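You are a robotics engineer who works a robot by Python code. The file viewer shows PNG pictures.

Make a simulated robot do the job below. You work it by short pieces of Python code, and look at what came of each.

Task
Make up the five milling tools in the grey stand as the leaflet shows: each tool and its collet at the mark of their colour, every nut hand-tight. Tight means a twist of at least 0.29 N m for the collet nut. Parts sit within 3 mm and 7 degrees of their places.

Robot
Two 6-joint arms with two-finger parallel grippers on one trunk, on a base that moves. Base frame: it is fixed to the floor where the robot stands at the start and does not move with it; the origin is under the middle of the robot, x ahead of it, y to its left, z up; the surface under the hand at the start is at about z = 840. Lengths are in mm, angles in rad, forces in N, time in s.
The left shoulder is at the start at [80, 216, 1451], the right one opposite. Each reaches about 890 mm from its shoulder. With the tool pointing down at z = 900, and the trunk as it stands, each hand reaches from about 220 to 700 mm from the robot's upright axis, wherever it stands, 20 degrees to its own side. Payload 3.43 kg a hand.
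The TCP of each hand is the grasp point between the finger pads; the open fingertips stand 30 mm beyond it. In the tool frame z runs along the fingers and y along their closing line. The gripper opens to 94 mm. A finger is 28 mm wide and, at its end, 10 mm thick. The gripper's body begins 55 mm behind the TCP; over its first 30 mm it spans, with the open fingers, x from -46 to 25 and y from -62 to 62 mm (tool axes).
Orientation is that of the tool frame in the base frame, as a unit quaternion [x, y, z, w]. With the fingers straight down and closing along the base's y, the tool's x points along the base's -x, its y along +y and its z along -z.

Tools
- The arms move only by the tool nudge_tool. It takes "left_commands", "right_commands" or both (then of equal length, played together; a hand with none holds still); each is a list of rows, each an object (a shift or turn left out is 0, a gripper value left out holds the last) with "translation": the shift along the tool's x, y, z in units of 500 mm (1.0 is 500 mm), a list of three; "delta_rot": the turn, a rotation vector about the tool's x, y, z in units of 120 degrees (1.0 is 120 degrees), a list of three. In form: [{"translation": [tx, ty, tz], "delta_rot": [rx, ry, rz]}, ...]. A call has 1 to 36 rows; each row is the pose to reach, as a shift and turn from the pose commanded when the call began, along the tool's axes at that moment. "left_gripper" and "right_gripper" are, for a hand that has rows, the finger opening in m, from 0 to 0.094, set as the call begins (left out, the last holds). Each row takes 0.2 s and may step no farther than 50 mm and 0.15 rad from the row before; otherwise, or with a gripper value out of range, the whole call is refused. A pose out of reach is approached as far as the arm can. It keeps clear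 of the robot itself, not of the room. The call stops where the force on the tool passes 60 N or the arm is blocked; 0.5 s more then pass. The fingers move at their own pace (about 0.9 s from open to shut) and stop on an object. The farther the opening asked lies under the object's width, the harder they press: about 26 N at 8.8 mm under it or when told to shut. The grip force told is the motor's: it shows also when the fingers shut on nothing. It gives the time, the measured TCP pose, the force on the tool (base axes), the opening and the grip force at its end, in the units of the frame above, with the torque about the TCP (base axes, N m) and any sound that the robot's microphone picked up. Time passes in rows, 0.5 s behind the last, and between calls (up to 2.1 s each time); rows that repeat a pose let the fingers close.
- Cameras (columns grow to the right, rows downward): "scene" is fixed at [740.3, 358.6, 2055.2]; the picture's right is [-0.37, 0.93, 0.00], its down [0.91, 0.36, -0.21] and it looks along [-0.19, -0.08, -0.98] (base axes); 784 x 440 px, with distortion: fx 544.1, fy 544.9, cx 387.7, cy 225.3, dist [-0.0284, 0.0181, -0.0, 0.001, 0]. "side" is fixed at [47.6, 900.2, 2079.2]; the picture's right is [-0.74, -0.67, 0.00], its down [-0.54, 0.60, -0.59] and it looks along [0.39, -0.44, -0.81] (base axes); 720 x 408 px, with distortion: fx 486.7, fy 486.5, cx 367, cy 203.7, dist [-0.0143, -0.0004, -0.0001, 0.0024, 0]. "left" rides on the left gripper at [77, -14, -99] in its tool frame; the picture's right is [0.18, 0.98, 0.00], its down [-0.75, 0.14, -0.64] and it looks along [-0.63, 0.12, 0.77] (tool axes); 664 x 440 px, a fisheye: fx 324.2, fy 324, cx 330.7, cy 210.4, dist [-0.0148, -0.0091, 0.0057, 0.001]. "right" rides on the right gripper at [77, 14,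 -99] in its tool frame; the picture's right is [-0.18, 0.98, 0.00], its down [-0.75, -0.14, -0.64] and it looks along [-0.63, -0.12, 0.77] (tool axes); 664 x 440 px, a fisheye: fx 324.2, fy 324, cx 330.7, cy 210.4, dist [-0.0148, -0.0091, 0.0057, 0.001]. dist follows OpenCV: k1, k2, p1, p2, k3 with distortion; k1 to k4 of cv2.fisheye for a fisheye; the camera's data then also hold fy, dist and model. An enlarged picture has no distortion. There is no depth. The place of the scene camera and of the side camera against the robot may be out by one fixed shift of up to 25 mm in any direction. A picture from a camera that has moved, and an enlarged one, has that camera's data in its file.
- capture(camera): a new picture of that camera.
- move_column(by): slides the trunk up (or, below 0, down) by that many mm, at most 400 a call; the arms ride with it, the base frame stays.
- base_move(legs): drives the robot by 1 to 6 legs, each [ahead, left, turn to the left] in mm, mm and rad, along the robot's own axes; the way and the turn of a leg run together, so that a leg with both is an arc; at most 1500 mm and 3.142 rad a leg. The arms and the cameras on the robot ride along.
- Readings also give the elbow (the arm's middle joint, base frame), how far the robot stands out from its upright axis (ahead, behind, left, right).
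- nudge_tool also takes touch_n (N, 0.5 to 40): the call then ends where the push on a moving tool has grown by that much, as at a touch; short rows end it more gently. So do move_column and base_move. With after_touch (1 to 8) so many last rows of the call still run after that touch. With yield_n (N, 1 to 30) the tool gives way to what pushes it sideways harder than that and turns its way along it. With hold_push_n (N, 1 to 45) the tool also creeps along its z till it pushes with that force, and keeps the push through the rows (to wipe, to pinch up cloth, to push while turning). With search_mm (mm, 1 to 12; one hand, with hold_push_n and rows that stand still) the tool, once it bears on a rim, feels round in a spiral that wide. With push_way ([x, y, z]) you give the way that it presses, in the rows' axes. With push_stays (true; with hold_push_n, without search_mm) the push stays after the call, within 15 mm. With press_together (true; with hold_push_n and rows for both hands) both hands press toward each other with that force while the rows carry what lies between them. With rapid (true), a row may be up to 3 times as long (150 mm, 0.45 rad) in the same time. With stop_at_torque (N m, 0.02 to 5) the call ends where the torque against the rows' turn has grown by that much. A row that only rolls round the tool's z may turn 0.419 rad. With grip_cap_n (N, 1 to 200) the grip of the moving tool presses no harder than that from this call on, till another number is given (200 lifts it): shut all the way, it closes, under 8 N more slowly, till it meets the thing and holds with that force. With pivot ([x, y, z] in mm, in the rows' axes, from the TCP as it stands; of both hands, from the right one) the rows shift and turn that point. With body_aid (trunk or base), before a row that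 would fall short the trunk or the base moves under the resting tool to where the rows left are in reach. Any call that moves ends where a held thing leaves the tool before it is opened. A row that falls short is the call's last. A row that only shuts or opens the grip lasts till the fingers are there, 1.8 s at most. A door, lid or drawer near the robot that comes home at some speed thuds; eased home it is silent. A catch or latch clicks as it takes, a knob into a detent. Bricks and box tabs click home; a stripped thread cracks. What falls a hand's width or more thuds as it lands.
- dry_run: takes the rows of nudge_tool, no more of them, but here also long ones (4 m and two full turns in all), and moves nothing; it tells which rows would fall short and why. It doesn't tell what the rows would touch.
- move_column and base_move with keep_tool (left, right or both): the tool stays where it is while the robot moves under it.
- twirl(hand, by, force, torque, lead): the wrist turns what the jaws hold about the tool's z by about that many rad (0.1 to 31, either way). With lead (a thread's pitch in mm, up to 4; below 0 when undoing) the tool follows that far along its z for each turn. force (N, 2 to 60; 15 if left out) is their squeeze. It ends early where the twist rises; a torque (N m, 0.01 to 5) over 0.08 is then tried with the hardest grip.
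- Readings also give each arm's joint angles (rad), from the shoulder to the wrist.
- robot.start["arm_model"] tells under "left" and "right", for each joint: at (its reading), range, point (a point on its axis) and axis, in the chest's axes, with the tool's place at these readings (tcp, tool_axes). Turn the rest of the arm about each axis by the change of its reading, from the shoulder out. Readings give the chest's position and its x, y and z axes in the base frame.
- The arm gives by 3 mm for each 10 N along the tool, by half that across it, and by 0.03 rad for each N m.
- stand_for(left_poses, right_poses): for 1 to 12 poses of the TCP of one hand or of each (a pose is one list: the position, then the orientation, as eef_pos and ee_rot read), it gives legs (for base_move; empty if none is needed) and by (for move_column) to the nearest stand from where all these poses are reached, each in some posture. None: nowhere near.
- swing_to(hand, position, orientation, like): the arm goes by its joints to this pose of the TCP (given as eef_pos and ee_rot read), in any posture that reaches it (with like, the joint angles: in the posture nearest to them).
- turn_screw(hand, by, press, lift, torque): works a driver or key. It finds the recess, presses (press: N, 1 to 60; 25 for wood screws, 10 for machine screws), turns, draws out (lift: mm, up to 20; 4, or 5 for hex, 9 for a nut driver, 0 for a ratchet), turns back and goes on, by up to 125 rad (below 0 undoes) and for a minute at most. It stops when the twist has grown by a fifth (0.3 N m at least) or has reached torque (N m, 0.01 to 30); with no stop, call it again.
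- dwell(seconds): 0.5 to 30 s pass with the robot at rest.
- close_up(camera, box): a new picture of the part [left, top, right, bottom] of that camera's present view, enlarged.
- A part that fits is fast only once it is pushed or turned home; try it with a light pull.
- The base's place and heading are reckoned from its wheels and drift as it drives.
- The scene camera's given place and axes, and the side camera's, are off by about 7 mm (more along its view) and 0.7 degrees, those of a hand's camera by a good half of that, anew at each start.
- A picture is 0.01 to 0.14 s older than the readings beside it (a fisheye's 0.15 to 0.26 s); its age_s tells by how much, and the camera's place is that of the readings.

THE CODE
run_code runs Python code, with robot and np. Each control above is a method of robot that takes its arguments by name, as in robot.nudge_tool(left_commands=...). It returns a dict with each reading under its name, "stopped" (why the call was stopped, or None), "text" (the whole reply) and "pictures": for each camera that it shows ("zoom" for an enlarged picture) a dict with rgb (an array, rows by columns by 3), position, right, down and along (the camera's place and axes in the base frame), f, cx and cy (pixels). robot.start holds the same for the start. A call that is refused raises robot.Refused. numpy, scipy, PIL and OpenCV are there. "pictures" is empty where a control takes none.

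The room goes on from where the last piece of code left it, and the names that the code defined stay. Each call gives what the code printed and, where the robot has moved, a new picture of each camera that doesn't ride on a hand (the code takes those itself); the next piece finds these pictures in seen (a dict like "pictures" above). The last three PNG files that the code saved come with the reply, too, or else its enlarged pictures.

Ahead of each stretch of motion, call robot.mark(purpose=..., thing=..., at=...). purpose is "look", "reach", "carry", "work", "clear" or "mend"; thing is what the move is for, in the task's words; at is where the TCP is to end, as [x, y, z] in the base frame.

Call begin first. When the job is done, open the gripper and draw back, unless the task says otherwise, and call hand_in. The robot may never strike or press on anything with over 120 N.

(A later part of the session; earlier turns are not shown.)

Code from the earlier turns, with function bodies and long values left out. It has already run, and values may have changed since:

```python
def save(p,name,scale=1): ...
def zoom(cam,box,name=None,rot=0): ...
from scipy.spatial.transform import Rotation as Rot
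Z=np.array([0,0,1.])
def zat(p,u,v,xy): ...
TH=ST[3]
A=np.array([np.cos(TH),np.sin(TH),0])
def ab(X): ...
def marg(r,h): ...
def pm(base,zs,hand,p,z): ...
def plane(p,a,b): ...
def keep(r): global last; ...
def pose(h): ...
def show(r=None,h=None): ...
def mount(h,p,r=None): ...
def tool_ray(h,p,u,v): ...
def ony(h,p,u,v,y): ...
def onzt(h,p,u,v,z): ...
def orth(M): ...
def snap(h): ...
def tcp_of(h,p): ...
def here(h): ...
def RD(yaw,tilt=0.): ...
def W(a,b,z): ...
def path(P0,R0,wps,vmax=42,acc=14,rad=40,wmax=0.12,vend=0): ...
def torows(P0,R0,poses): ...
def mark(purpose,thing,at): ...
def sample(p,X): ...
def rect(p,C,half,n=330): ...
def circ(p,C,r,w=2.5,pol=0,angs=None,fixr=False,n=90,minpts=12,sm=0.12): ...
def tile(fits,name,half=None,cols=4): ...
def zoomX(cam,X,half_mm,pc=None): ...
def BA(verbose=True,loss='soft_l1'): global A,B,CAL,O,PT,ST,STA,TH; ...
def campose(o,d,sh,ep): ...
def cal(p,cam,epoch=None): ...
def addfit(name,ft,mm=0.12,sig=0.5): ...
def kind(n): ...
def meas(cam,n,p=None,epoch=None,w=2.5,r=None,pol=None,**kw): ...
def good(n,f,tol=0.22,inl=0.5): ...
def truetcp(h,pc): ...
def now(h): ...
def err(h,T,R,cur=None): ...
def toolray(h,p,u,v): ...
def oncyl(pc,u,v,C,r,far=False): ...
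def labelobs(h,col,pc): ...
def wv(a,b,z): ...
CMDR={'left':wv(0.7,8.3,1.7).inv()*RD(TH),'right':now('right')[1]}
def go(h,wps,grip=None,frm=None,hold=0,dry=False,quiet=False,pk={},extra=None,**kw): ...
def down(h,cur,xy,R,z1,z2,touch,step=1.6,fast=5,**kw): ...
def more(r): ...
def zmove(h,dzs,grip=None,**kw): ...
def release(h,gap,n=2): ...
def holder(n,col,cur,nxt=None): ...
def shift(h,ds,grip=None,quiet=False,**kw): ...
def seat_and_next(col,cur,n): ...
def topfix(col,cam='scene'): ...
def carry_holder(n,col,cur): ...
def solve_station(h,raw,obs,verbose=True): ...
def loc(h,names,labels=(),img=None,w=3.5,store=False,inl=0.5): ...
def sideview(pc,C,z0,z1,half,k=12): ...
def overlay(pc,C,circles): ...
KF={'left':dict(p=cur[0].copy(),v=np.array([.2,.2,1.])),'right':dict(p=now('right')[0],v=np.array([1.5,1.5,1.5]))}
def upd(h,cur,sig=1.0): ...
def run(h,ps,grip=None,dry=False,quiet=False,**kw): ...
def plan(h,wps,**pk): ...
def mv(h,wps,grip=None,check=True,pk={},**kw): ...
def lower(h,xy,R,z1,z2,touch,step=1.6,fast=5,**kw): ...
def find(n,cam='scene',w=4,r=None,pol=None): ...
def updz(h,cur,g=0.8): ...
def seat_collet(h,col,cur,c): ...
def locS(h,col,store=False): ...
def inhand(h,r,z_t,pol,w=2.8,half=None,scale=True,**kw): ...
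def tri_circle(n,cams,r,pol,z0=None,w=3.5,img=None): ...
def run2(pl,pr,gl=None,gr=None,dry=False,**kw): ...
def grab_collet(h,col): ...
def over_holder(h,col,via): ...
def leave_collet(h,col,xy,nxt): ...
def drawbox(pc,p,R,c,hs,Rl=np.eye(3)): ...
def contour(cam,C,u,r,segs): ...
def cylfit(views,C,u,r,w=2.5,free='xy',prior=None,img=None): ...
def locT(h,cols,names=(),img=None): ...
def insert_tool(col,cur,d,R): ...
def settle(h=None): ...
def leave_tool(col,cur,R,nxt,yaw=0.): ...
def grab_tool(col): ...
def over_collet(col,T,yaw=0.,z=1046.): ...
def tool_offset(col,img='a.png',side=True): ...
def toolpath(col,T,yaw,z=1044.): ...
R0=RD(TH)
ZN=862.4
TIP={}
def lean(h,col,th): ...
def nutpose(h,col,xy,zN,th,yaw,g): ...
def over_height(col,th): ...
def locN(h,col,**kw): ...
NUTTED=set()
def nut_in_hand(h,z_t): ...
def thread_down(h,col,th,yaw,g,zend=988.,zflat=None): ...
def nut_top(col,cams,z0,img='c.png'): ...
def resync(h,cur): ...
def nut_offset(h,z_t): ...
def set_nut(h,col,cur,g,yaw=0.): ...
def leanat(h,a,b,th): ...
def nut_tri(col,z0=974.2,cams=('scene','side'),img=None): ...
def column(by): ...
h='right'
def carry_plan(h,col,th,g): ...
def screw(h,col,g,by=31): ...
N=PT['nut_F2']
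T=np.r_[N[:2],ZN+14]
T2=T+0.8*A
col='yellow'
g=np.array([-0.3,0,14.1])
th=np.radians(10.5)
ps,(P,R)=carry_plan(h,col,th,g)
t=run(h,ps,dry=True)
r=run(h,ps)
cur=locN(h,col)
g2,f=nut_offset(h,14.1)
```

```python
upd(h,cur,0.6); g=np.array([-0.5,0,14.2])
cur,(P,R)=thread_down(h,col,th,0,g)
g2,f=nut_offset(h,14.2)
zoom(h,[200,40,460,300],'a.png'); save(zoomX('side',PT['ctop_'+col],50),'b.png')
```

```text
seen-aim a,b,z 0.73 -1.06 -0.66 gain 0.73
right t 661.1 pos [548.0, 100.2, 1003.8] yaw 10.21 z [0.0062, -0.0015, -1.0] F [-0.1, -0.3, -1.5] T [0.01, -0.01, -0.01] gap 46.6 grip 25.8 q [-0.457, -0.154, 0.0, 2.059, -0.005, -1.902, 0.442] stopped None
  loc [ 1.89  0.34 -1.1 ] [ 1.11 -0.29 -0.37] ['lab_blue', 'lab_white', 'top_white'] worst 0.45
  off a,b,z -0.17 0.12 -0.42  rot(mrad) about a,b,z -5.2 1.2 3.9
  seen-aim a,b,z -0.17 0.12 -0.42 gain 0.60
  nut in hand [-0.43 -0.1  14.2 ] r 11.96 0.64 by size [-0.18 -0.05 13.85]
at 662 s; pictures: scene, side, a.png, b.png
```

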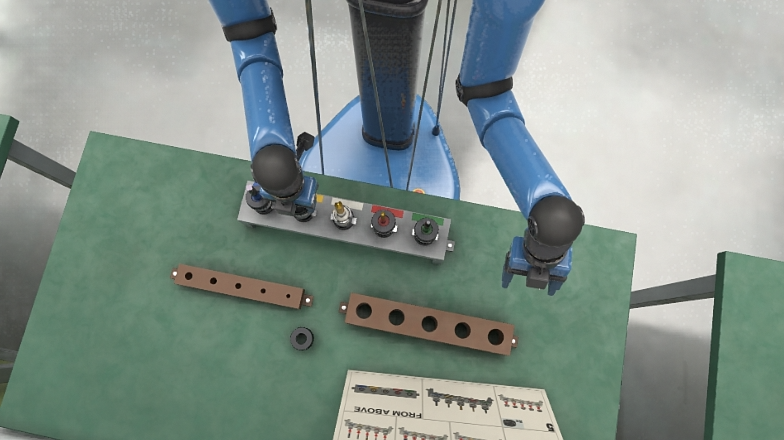

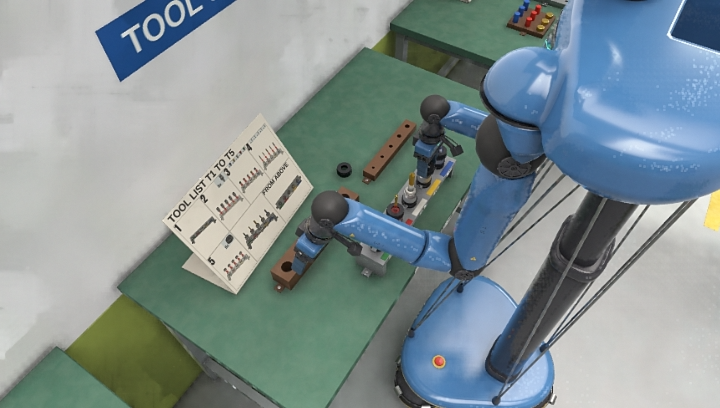

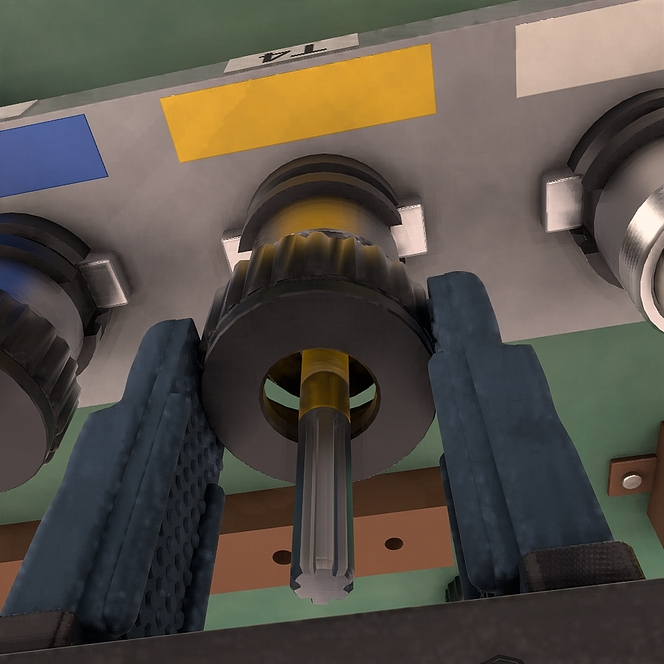

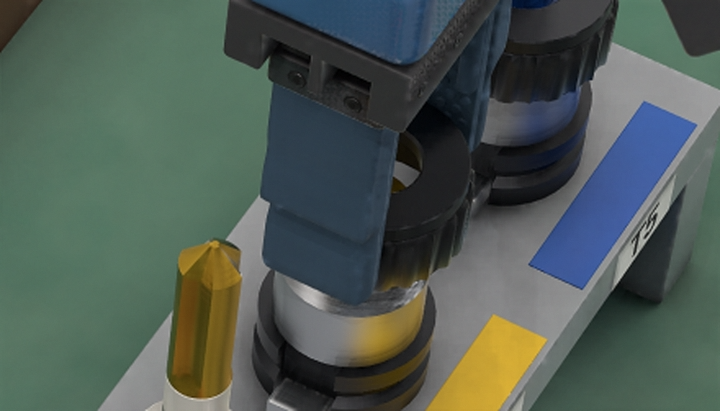

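```python
g=np.array([-0.4,0,14.1])
cur,xy=set_nut(h,col,cur,g)
```

```text
right t 664.2 pos [548.1, 98.8, 994.6] yaw 10.21 z [0.0002, -0.002, -1.0] F [2.3, 0.8, -2.0] T [0.08, -0.02, -0.01] gap 46.6 grip 25.7 q [-0.454, -0.155, 0.0, 2.035, 0.0, -1.881, 0.44] stopped stopped in row 11 (right hand): the force on the tool changed by as much as was asked; the commanded pose now lies on the row's line, as far along as the tool got
  loc [ 0.47 -0.29 -1.34] [-0.08  0.1   0.43] ['lab_blue', 'lab_white', 'lab_yellow', 'top_white'] worst 1.42
  off a,b,z -0.25 -0.45 -1.53  rot(mrad) about a,b,z -0.8 2.6 3.1
  seen-aim a,b,z -0.25 -0.45 -0.93 gain 0.41
nut top 979.5712755641639
at 664 s; pictures: scene, side, a.png, b.png
```

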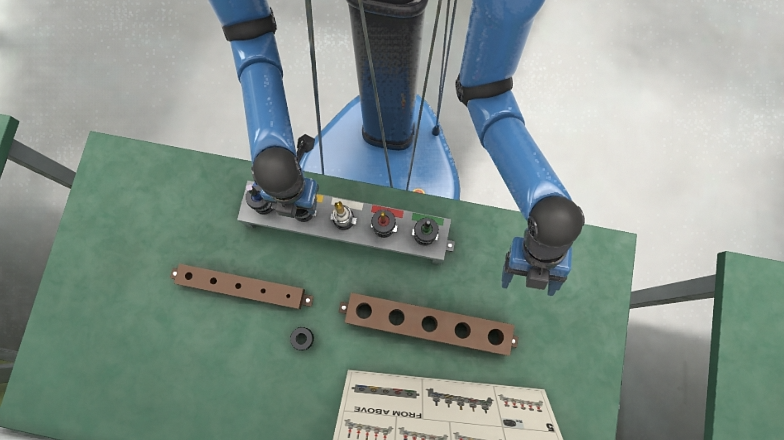

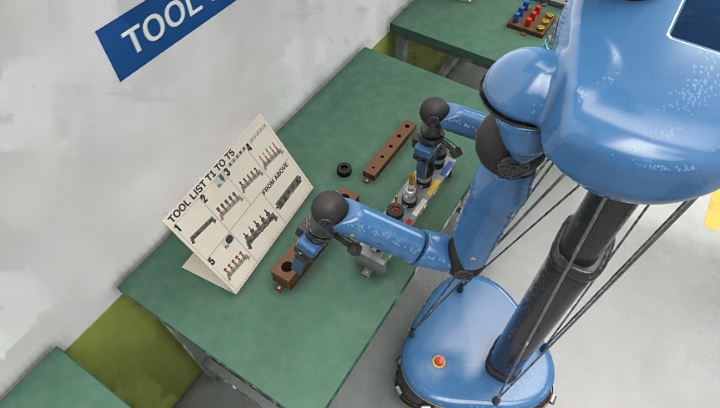

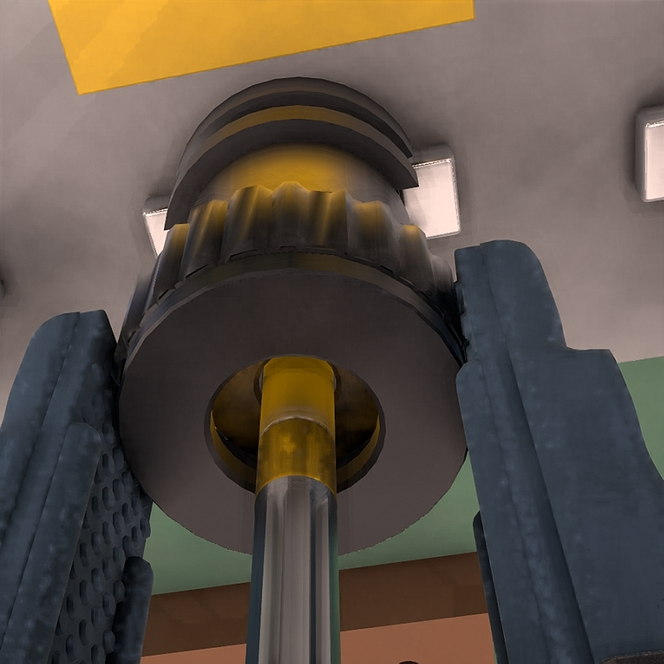

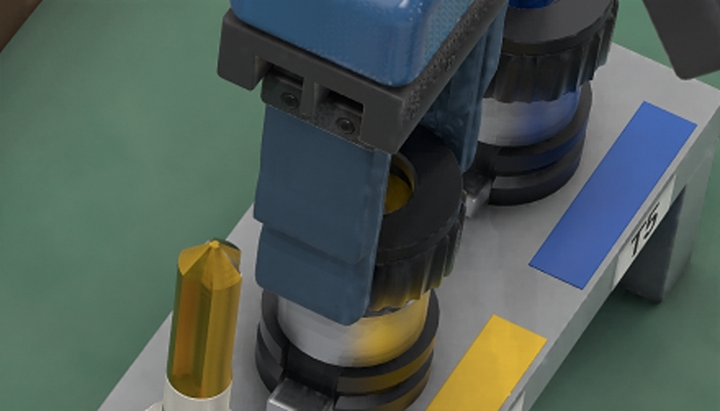

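```python
r=screw(h,col,g)
print(nut_top(col,['side','right'],976.5))
```

```text
right t 664.7 pos [547.9, 98.9, 994.7] yaw 10.21 z [0.0004, -0.004, -1.0] F [2.7, -1.4, 4.2] T [0.01, -0.02, -0.02] gap 46.6 grip 25.9 q [-0.457, -0.155, 0.0, 2.033, -0.003, -1.881, 0.443] stopped None
right t 727.8 pos [549.8, 99.6, 990.0] yaw -109.95 z [0.001, 0.0056, -1.0] F [-0.7, -0.7, 0.5] T [0.0, 0.02, -0.02] gap 70.8 grip 0.0 q [-0.449, -0.157, 0.0, 2.021, 0.003, -1.862, 2.534] stopped None
  >> ['fingers rolled: 17.802', 'strokes: 7']
  side: nut top z 975.10 across 0.48 r 11.15 inl 0.78
  side: nut top z 976.34 across 0.65 r 23.29 inl 0.38
  right: nut top z 978.46 across 0.17 r 11.77 inl 0.65
  right: nut top z 977.92 across 0.78 r 23.48 inl 0.56
976.7836786367842
at 728 s; pictures: scene, side, c.png
```

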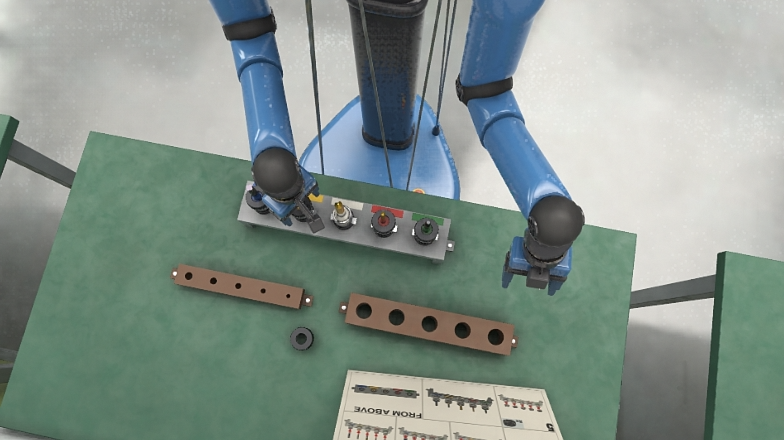

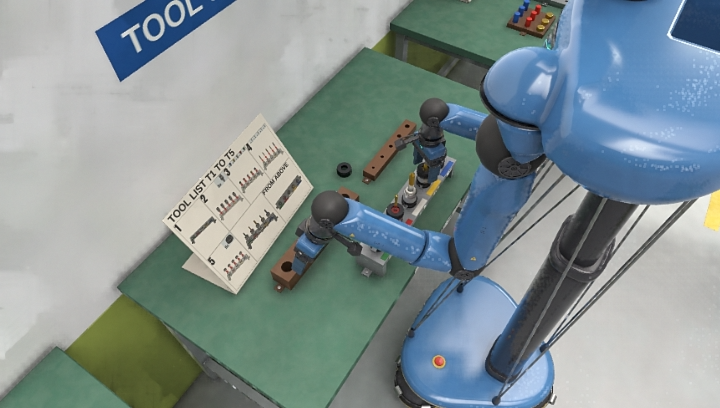

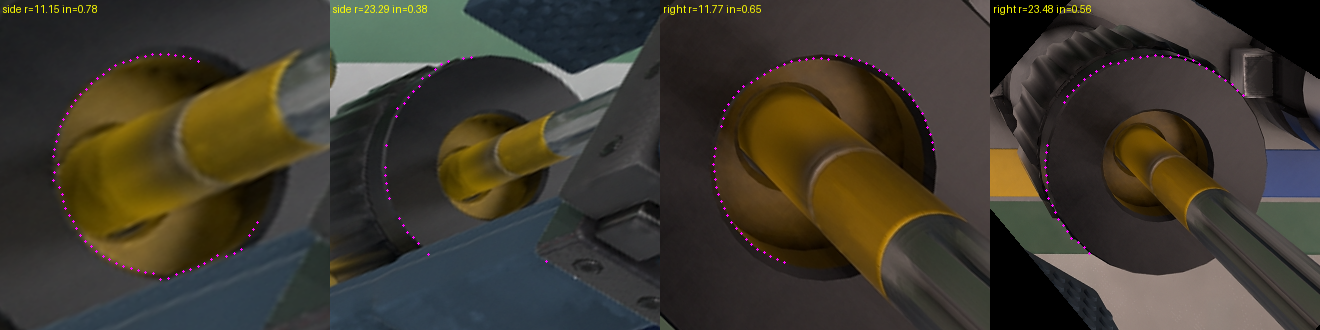

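```python
r=keep(robot.twirl(hand=h,by=15,force=15,torque=0.45,lead=1.5)); show(r,h); more(r)
print(nut_top(col,['side','right'],974.2))
save(snap(h),'a.png')
```

```text
right t 775.5 pos [551.4, 99.1, 987.6] yaw -18.19 z [-0.0003, -0.002, -1.0] F [0.4, 0.7, -0.8] T [0.01, -0.02, 0.04] gap 70.9 grip 0.1 q [-0.45, -0.155, 0.0, 2.012, 0.0, -1.855, 0.932] stopped the twist at the wrist rose to the torque asked for
  >> ['fingers rolled: 7.802', 'strokes: 5', 'stopped: the twist at the wrist rose to the torque asked for']
  side: nut top z 974.08 across 0.34 r 11.91 inl 0.72
  side: nut top z 975.02 across 0.69 r 23.86 inl 0.42
  right: nut top z 973.87 across -0.07 r 11.90 inl 0.71
  right: nut top z 973.08 across -0.06 r 23.37 inl 0.40
973.9763991400056
at 776 s; pictures: scene, side, c.png, a.png
```

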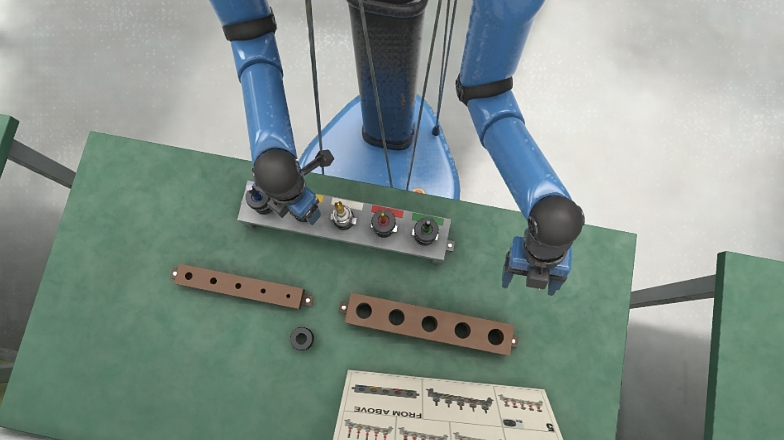

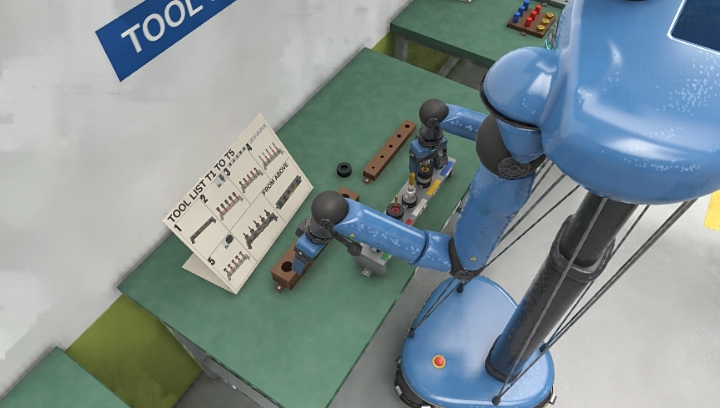

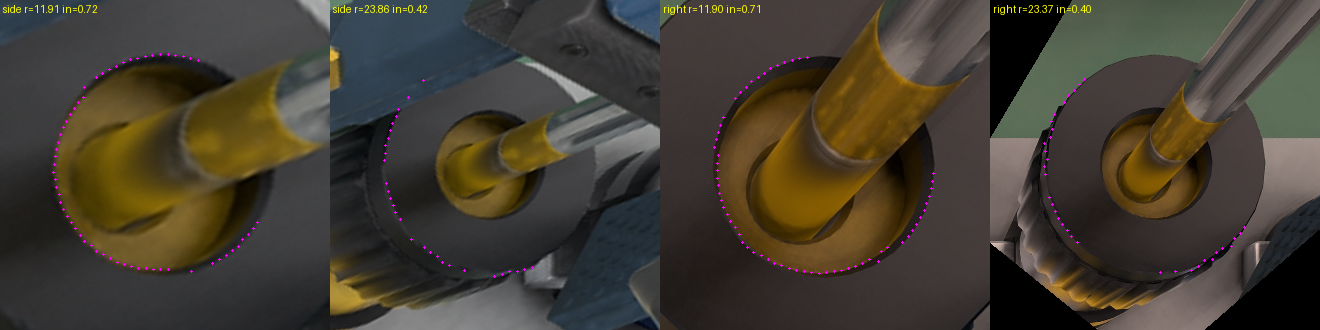

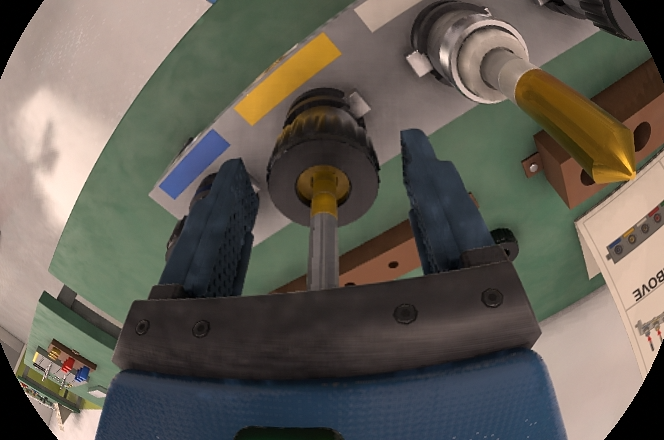

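```python
NUTTED.add('yellow')
cur=now(h); psi=resync(h,cur); CMDR[h]=Rot.from_quat(r['right_ee_rot']); print(np.degrees(psi),ab(cur[0]),cur[0][2])
assert find('nut_F1')
N=PT['nut_F1']; p=KF[h]['p'].copy(); a0,b0=ab(p); aN,bN=ab(N)
wps=[(p+27*Z,RD(TH+psi*0.85),10),(W(a0+80,b0+3,1018),RD(TH+psi*0.3),30),(W(aN-25,bN-5,985),R0,30),(np.r_[N[:2],955],R0)]
ps=plan(h,wps,acc=9)
for q,R in ps:
    Rm=R.as_matrix(); print(ab(q).round(0),round(q[2]),round(np.degrees(np.arctan2(-Rm[0,1],Rm[1,1])-TH)))
t=run(h,ps,dry=True); print(t); assert t.startswith('every row')
T=np.r_[N[:2],ZN+18.5]
mark('reach','nut for the white holder',T)
r=run(h,ps); e=np.array(r['right_elbow']); print('elbow',ab(e),e[2])
r=column(-46)
settle(); KF[h]['v'][:]=9; cur=loc(h,['nut_F1'],img='c.png',w=6); err(h,np.r_[N[:2],909],R0,cur)
save(snap(h),'a.png')
```

```text
-28.30527173849753 [  0.77 -87.87] 987.1360219377333
   nut_F1 scene moved by [-0.08 -0.02] (np.float64(11.93), 1.0) ok
[  1. -88.] 991 -28
[  1. -88.] 1001 -26
[  5. -88.] 1014 -23
[ 24. -87.] 1015 -20
[ 49. -86.] 1016 -15
[ 74. -85.] 1017 -10
[106. -79.] 1013 -7
[140. -70.] 1005 -5
[175. -62.] 998 -3
[209. -53.] 991 -2
[235. -47.] 981 0
[251. -43.] 968 0
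[259. -42.] 959 0
[263. -41.] 955 0
every row is in reach
right t 778.8 pos [798.6, 191.1, 954.5] yaw 9.98 z [0.0038, 0.0023, -1.0] F [-0.6, 0.8, -0.1] T [0.02, -0.01, -0.01] gap 70.9 grip 0.1 q [-0.326, 0.628, 0.0, 0.836, 0.0, -1.461, 0.316] stopped None
elbow [ -32.8  -137.36] 1231.7
column -46 stopped None chest [194.9, 127.7, 1457.8] left [543.9, 564.0, 1030.1] right [798.9, 190.1, 909.9] elbow r [525.6, 42.2, 1185.6]
  loc [ 0.62 -0.85 -0.68] [-0.27 -0.08 -0.15] ['nut_F1'] worst 0.06
  off a,b,z -0.64 -0.54 0.14  rot(mrad) about a,b,z 0.6 -4.3 -0.5
at 780 s; pictures: scene, side, c.png, a.png
```

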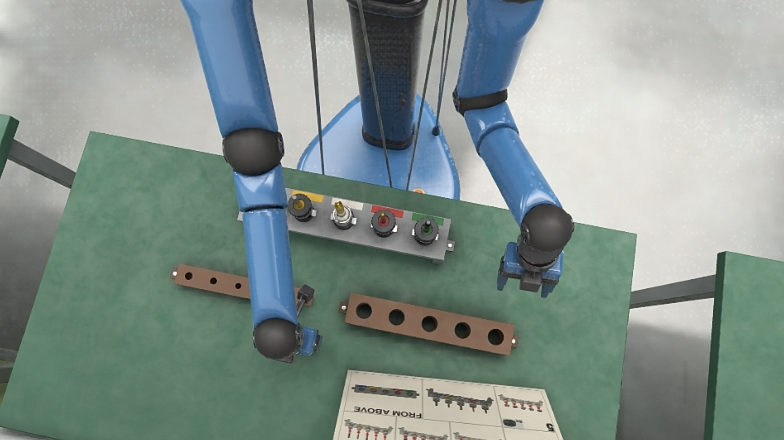

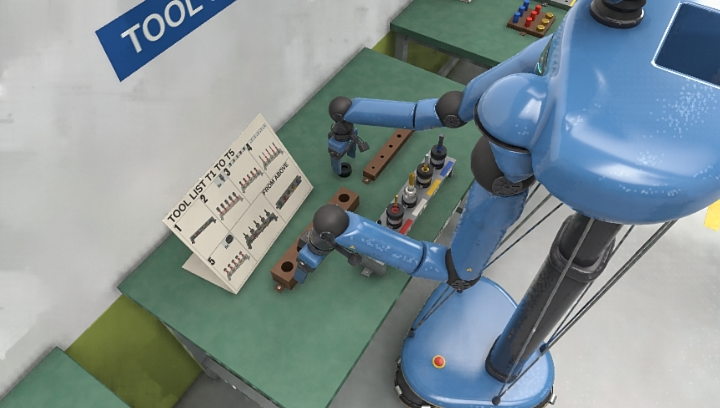

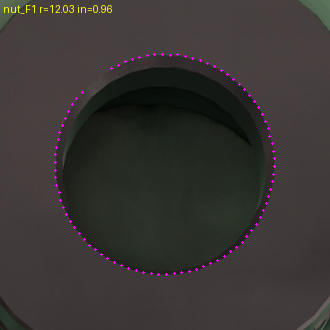

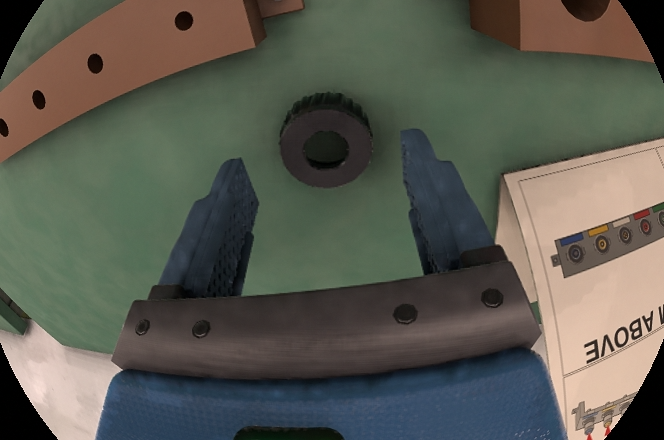

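```python
upd(h,cur,0.5); T2=T+0.7*A
r=mv(h,[(T2,R0)],pk=dict(acc=4))
r=run(h,[(T2,R0)]*2,grip=36)
g,f=nut_offset(h,18.5); print(g,f['r'],f['inl'])
save(snap(h),'a.png')
print(robot.start['arm_model']['right'])
```

```text
seen-aim a,b,z -0.64 -0.54 0.14 gain 0.97
right t 781.7 pos [800.7, 192.0, 883.1] yaw 9.98 z [0.0018, 0.0022, -1.0] F [0.1, 1.3, -0.4] T [0.03, -0.01, -0.02] gap 70.9 grip 0.0 q [-0.326, 0.681, 0.0, 0.651, 0.0, -1.328, 0.316] stopped None
right t 782.6 pos [799.0, 190.7, 883.0] yaw 9.98 z [0.002, 0.0002, -1.0] F [0.8, -0.2, -0.1] T [-0.01, 0.04, 0.03] gap 46.9 grip 26.0 q [-0.326, 0.677, 0.0, 0.654, 0.0, -1.33, 0.316] stopped None
  nut in hand [ 0.71  0.07 18.5 ] r 11.93 0.93 by size [ 0.79  0.09 18.39]
[ 0.71  0.07 18.5 ] 11.931761095595169 0.9333333333333333
{'at': [0.34592, 0.88174, 0.0, 0.94126, 0.0, -1.823, -0.34592], 'range': [[-1.8675, 1.8675], [-1.15192, 2.16421], [0.0, 0.0], [0.03491, 2.56563], [-2.86234, 2.86234], [-2.00713, 2.00713], [-3.00197, 3.00197]], 'point': [[79.6, -215.6, 102.1], [79.6, -215.6, 0.2], [158.6, -244.1, -68.9], [365.0, -318.5, -201.6], [466.2, -354.9, -212.0], [663.0, -425.8, -158.1], [663.0, -425.8, -228.1]], 'axis': [[0.0003, 0.0, -1.0], [-0.339, -0.9408, -0.0001], [0.0, 0.0, 0.0], [-0.339, -0.9408, -0.0001], [0.9109, -0.3283, 0.2498], [-0.339, -0.9408, -0.0001], [0.0003, 0.0, -1.0]], 'slides': [False, False, False, False, False, False, False], 'tcp': [663.0, -425.8, -363.1], 'tool_axes': [[-1.0, 0.0, -0.0003], [0.0, 1.0, 0.0], [0.0003, 0.0, -1.0]]}
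at 783 s; pictures: scene, side, a.png
```

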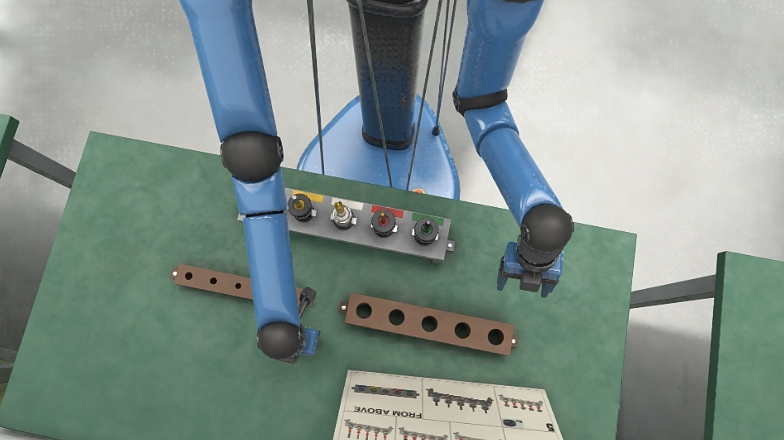

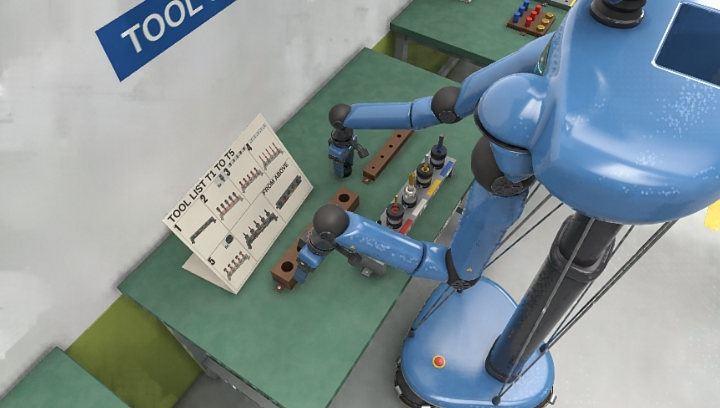

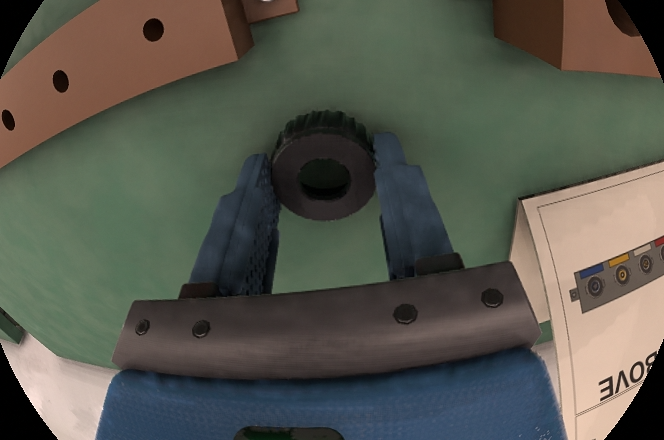

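```python
col='white'; g=np.array([0.7,0.05,18.4])
mark('carry','nut for the white holder',np.r_[PT['top_white'][:2],999])
r=column(46)
th=np.radians(13.5)
ps,(P,R)=carry_plan(h,col,th,g); t=run(h,ps,dry=True); print(t)
for q,Rq in ps: print(ab(q).round(0),round(q[2]))
assert t.startswith('every row')
r=run(h,ps); print(r['right_elbow'])
settle(); cur=locN(h,col); err(h,P,R,cur)
g2,f=nut_offset(h,18.4)
zoom(h,[200,40,460,300],'a.png'); save(zoomX('side',TIP[col],60),'b.png')
```

```text
column 46 stopped None chest [194.8, 128.9, 1503.6] left [543.0, 564.6, 1075.8] right [802.2, 190.7, 928.7] elbow r [536.7, 48.0, 1242.0]
every row is in reach
[260. -41.] 930
[252. -39.] 937
[238. -37.] 948
[220. -35.] 964
[197. -32.] 984
[169. -28.] 1008
[140. -23.] 1034
[110. -19.] 1059
[ 82. -15.] 1082
[ 54. -11.] 1093
[30. -7.] 1095
[12. -5.] 1095
[ 1. -3.] 1095
[-3. -3.] 1094
right t 786.9 pos [531.3, 180.8, 1096.1] yaw 10.72 z [0.1543, 0.175, -0.9724] F [-0.2, -0.1, -1.0] T [0.01, -0.02, -0.01] gap 46.9 grip 25.7 q [-0.684, -0.075, 0.0, 2.272, 0.002, -1.962, 0.674] stopped None
[314.9, -64.9, 1136.2]
  loc [ 0.03 -0.49 -0.9 ] [ 0.26  0.3  -0.47] ['lab_yellow', 'top_white'] worst 0.15
  off a,b,z -0.56 -0.98 -0.00  rot(mrad) about a,b,z -0.1 -0.2 1.7
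  nut in hand [ 0.52  0.11 18.4 ] r 11.75 0.73 by size [-0.62 -0.14 20.06]
at 787 s; pictures: scene, side, a.png, b.png
```

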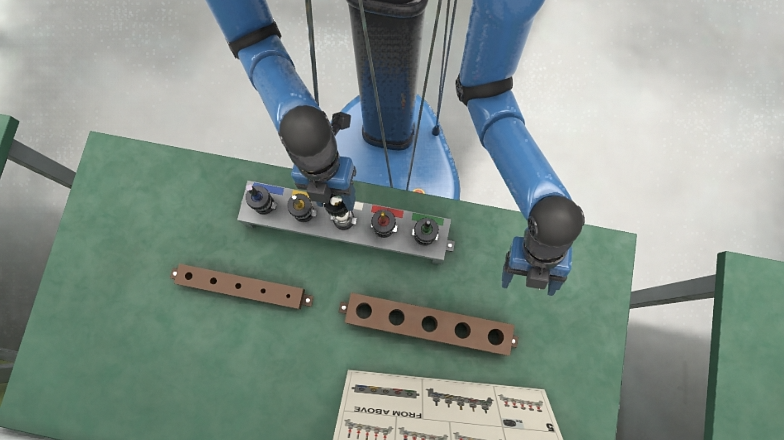

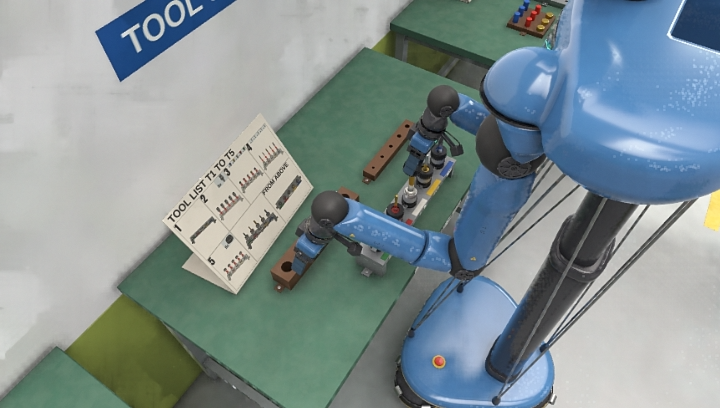

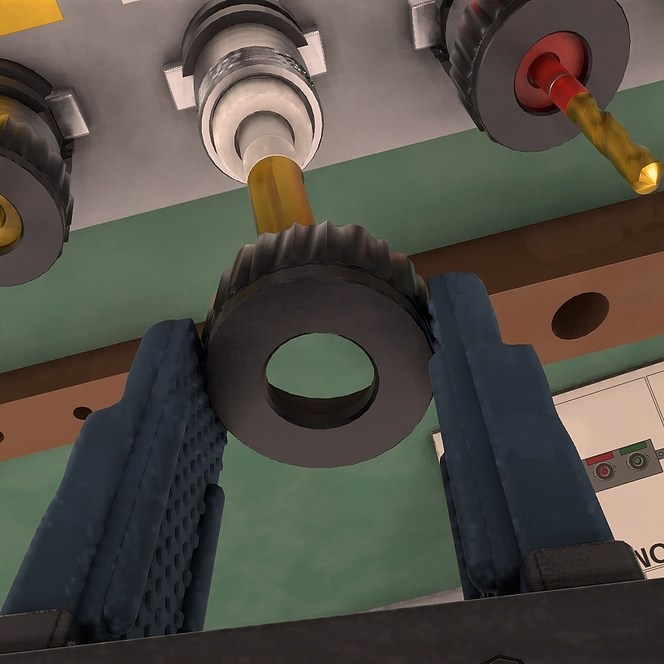

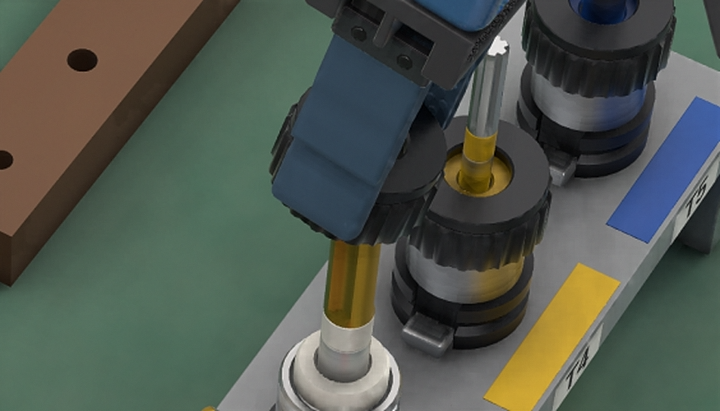

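```python
upd(h,cur,0.5); g=np.array([0.55,0.08,18.4])
cur,(P,R)=thread_down(h,col,th,0,g)
g2,f=nut_offset(h,18.4)
zoom(h,[200,40,460,300],'a.png'); save(zoomX('side',PT['ctop_'+col],50),'b.png')
```

```text
seen-aim a,b,z -0.56 -0.98 -0.00 gain 0.78
right t 790.2 pos [534.7, 187.2, 1008.0] yaw 10.21 z [0.004, 0.0004, -1.0] F [0.0, 0.3, -1.3] T [0.01, 0.0, 0.01] gap 46.9 grip 26.1 q [-0.689, -0.016, 0.0, 1.934, -0.002, -1.913, 0.677] stopped None
  loc [-0.04 -1.04 -0.28] [-0.98 -0.05  0.42] ['lab_red', 'lab_white'] worst 0.18
  off a,b,z 0.15 1.09 0.27  rot(mrad) about a,b,z 0.7 -5.9 1.6
  seen-aim a,b,z 0.15 1.09 0.27 gain 0.54
  nut in hand [ 0.72  0.11 18.4 ] r 11.91 0.48 by size [ 0.68  0.1  18.46]
at 791 s; pictures: scene, side, a.png, b.png
```

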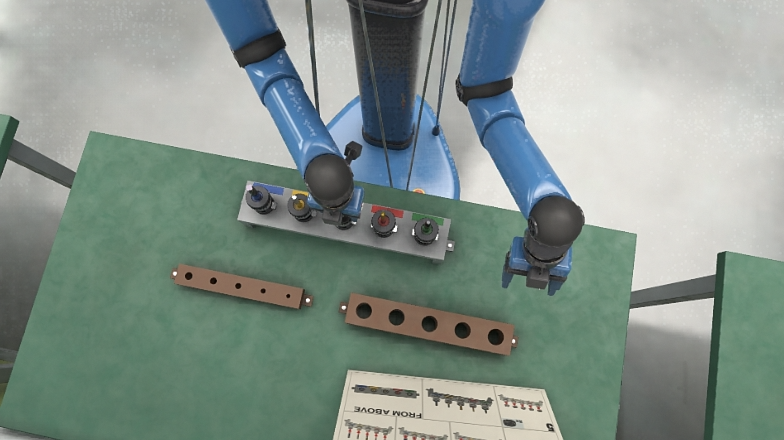

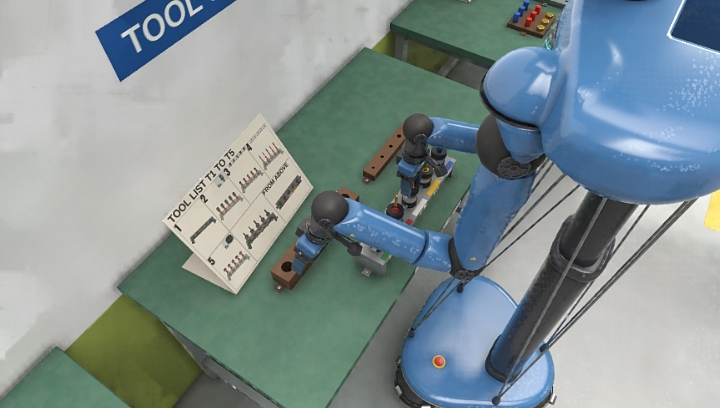

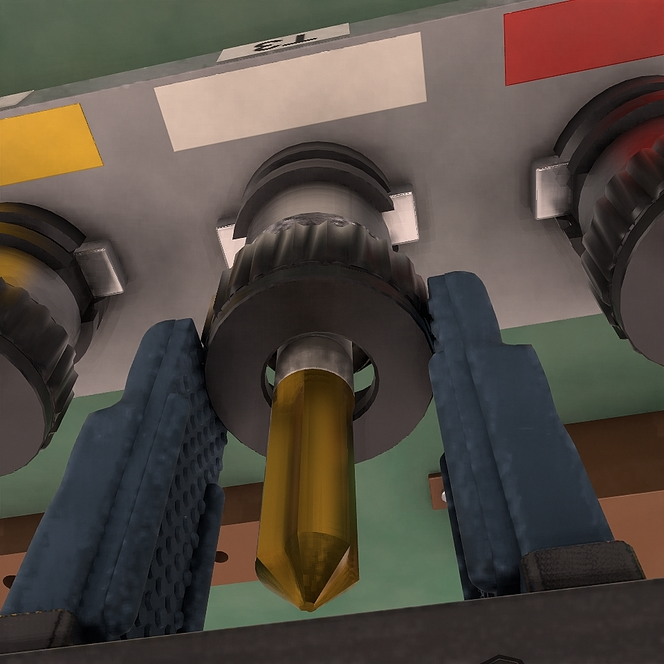

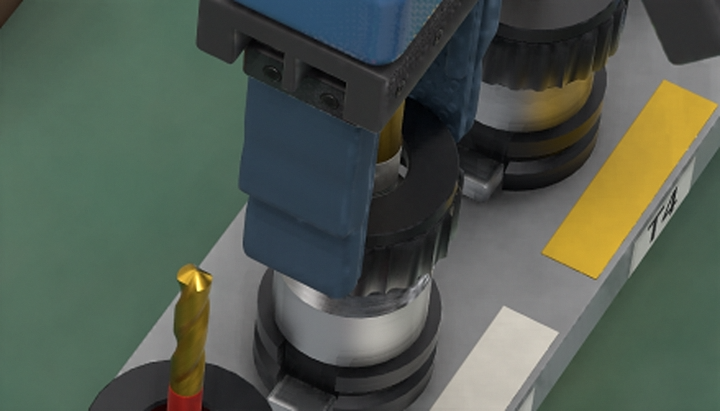

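```python
g=np.array([0.65,0.1,18.4])
cur,xy=set_nut(h,col,cur,g)
```

```text
right t 793.0 pos [533.6, 184.9, 999.3] yaw 10.21 z [0.004, 0.0004, -1.0] F [0.2, 0.4, -2.0] T [0.01, 0.02, -0.01] gap 46.5 grip 26.7 q [-0.689, -0.024, 0.0, 1.918, -0.003, -1.89, 0.675] stopped stopped in row 9 (right hand): the force on the tool changed by as much as was asked; the commanded pose now lies on the row's line, as far along as the tool got
  loc [-0.35 -0.54 -1.94] [-0.16  0.35  0.58] ['lab_red', 'lab_white', 'lab_yellow'] worst 0.14
  off a,b,z -0.52 -0.13 -0.47  rot(mrad) about a,b,z -0.7 -4.6 1.9
  seen-aim a,b,z -0.52 -0.13 -0.27 gain 0.39
nut top 980.6307500131142
at 793 s; pictures: scene, side, a.png, b.png
```

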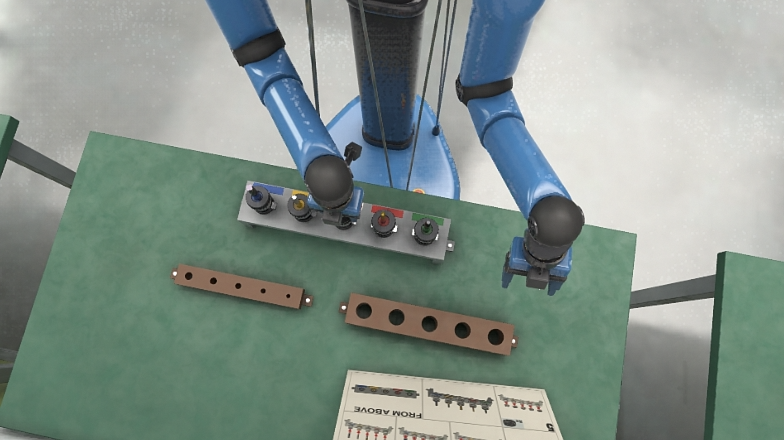

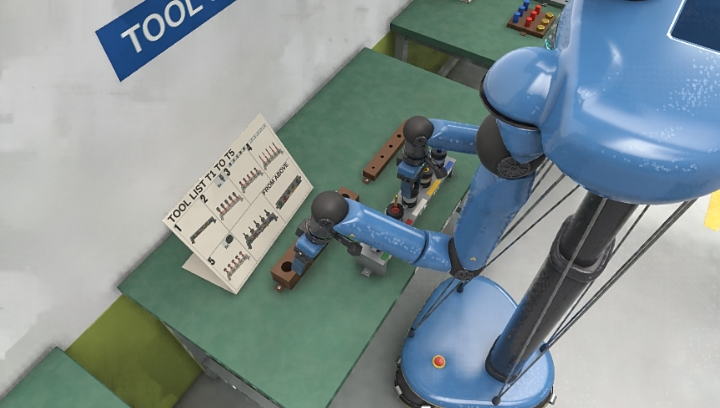

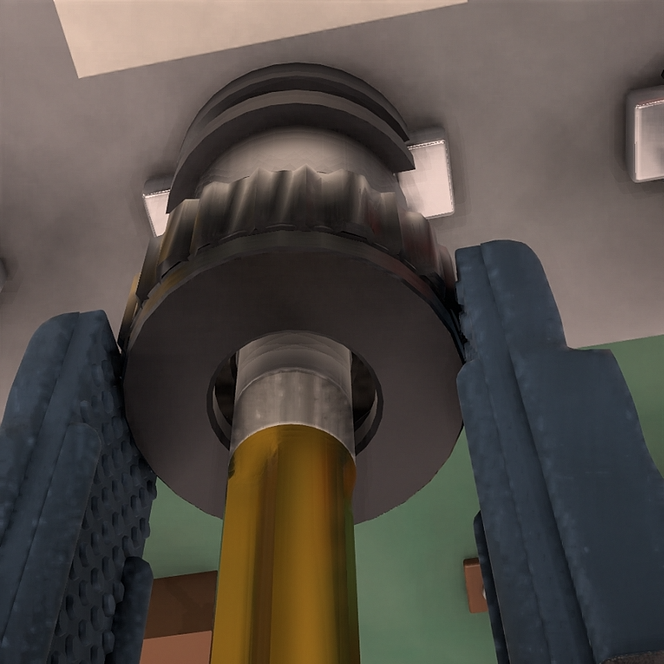

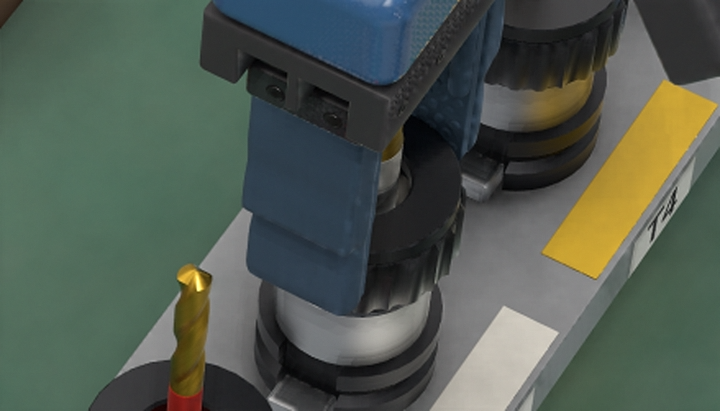

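```python
r=screw(h,col,g)
print(nut_top(col,['side','right'],976.5))
```

```text
right t 793.5 pos [533.6, 184.9, 999.2] yaw 10.21 z [0.0042, -0.0016, -1.0] F [0.0, -2.1, 2.8] T [0.05, 0.02, 0.05] gap 46.5 grip 25.9 q [-0.688, -0.024, 0.0, 1.916, -0.003, -1.89, 0.675] stopped None
right t 856.9 pos [533.7, 185.4, 996.1] yaw -100.14 z [0.0049, -0.0089, -0.9999] F [-0.2, -0.4, -0.2] T [0.01, -0.01, -0.03] gap 70.7 grip 0.1 q [-0.693, -0.024, 0.0, 1.902, -0.012, -1.88, 2.601] stopped None
  >> ['fingers rolled: 17.628', 'strokes: 7']
  side: nut top z 976.11 across 0.99 r 11.60 inl 0.66
  side: nut top z 975.75 across 0.14 r 22.87 inl 0.38
  right: nut top z 977.40 across -0.88 r 11.62 inl 0.71
  right: nut top z 976.87 across -0.26 r 23.22 inl 0.60
976.7553721567108
at 857 s; pictures: scene, side, c.png
```

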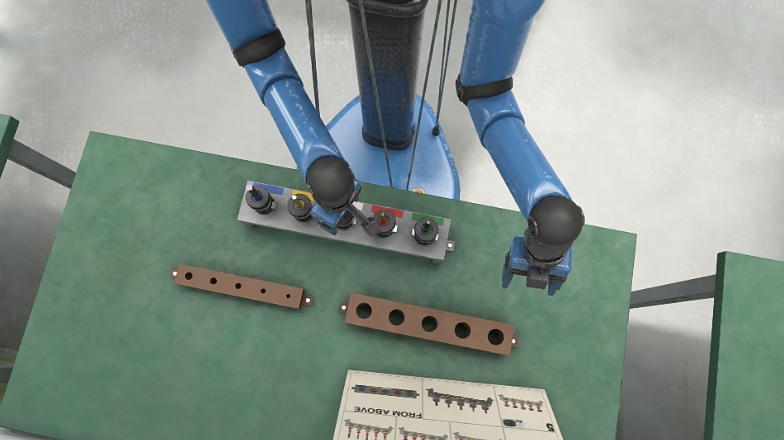

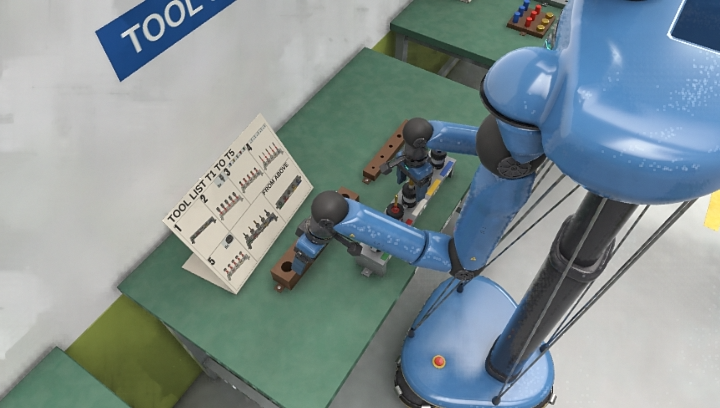

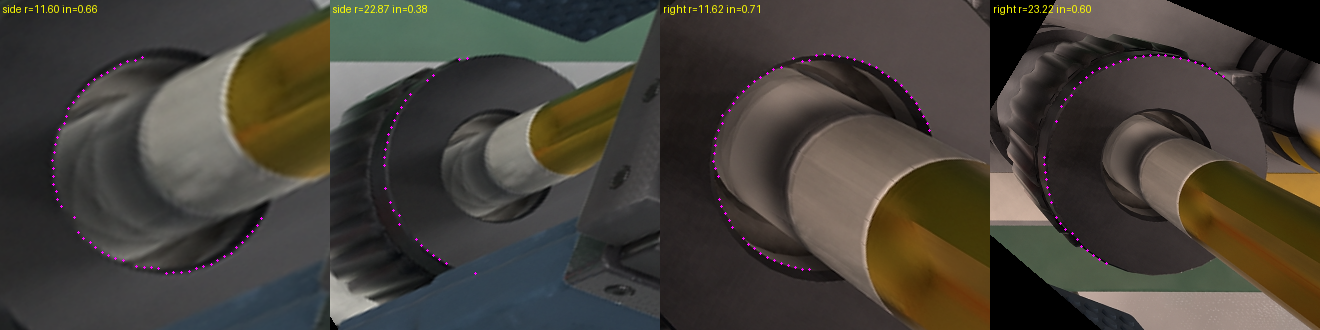

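```python
r=keep(robot.twirl(hand=h,by=15,force=15,torque=0.45,lead=1.5)); show(r,h); more(r)
print(nut_top(col,['side','right'],974.2))
save(snap(h),'a.png')
```

```text
right t 905.5 pos [534.0, 186.7, 993.8] yaw -61.75 z [-0.0014, -0.0062, -1.0] F [-0.4, 0.5, 0.2] T [0.03, 0.0, 0.04] gap 70.7 grip 0.0 q [-0.691, -0.021, 0.0, 1.894, -0.003, -1.88, 1.932] stopped the twist at the wrist rose to the torque asked for
  >> ['fingers rolled: 8.727', 'strokes: 5', 'stopped: the twist at the wrist rose to the torque asked for']
  side: nut top z 974.59 across 0.43 r 11.88 inl 0.58
  side: nut top z 973.54 across 0.22 r 22.90 inl 0.52
  right: nut top z 976.61 across 0.54 r 11.99 inl 0.66
  right: nut top z 976.55 across 0.61 r 23.62 inl 0.56
976.6057863803694
at 906 s; pictures: scene, side, c.png, a.png
```

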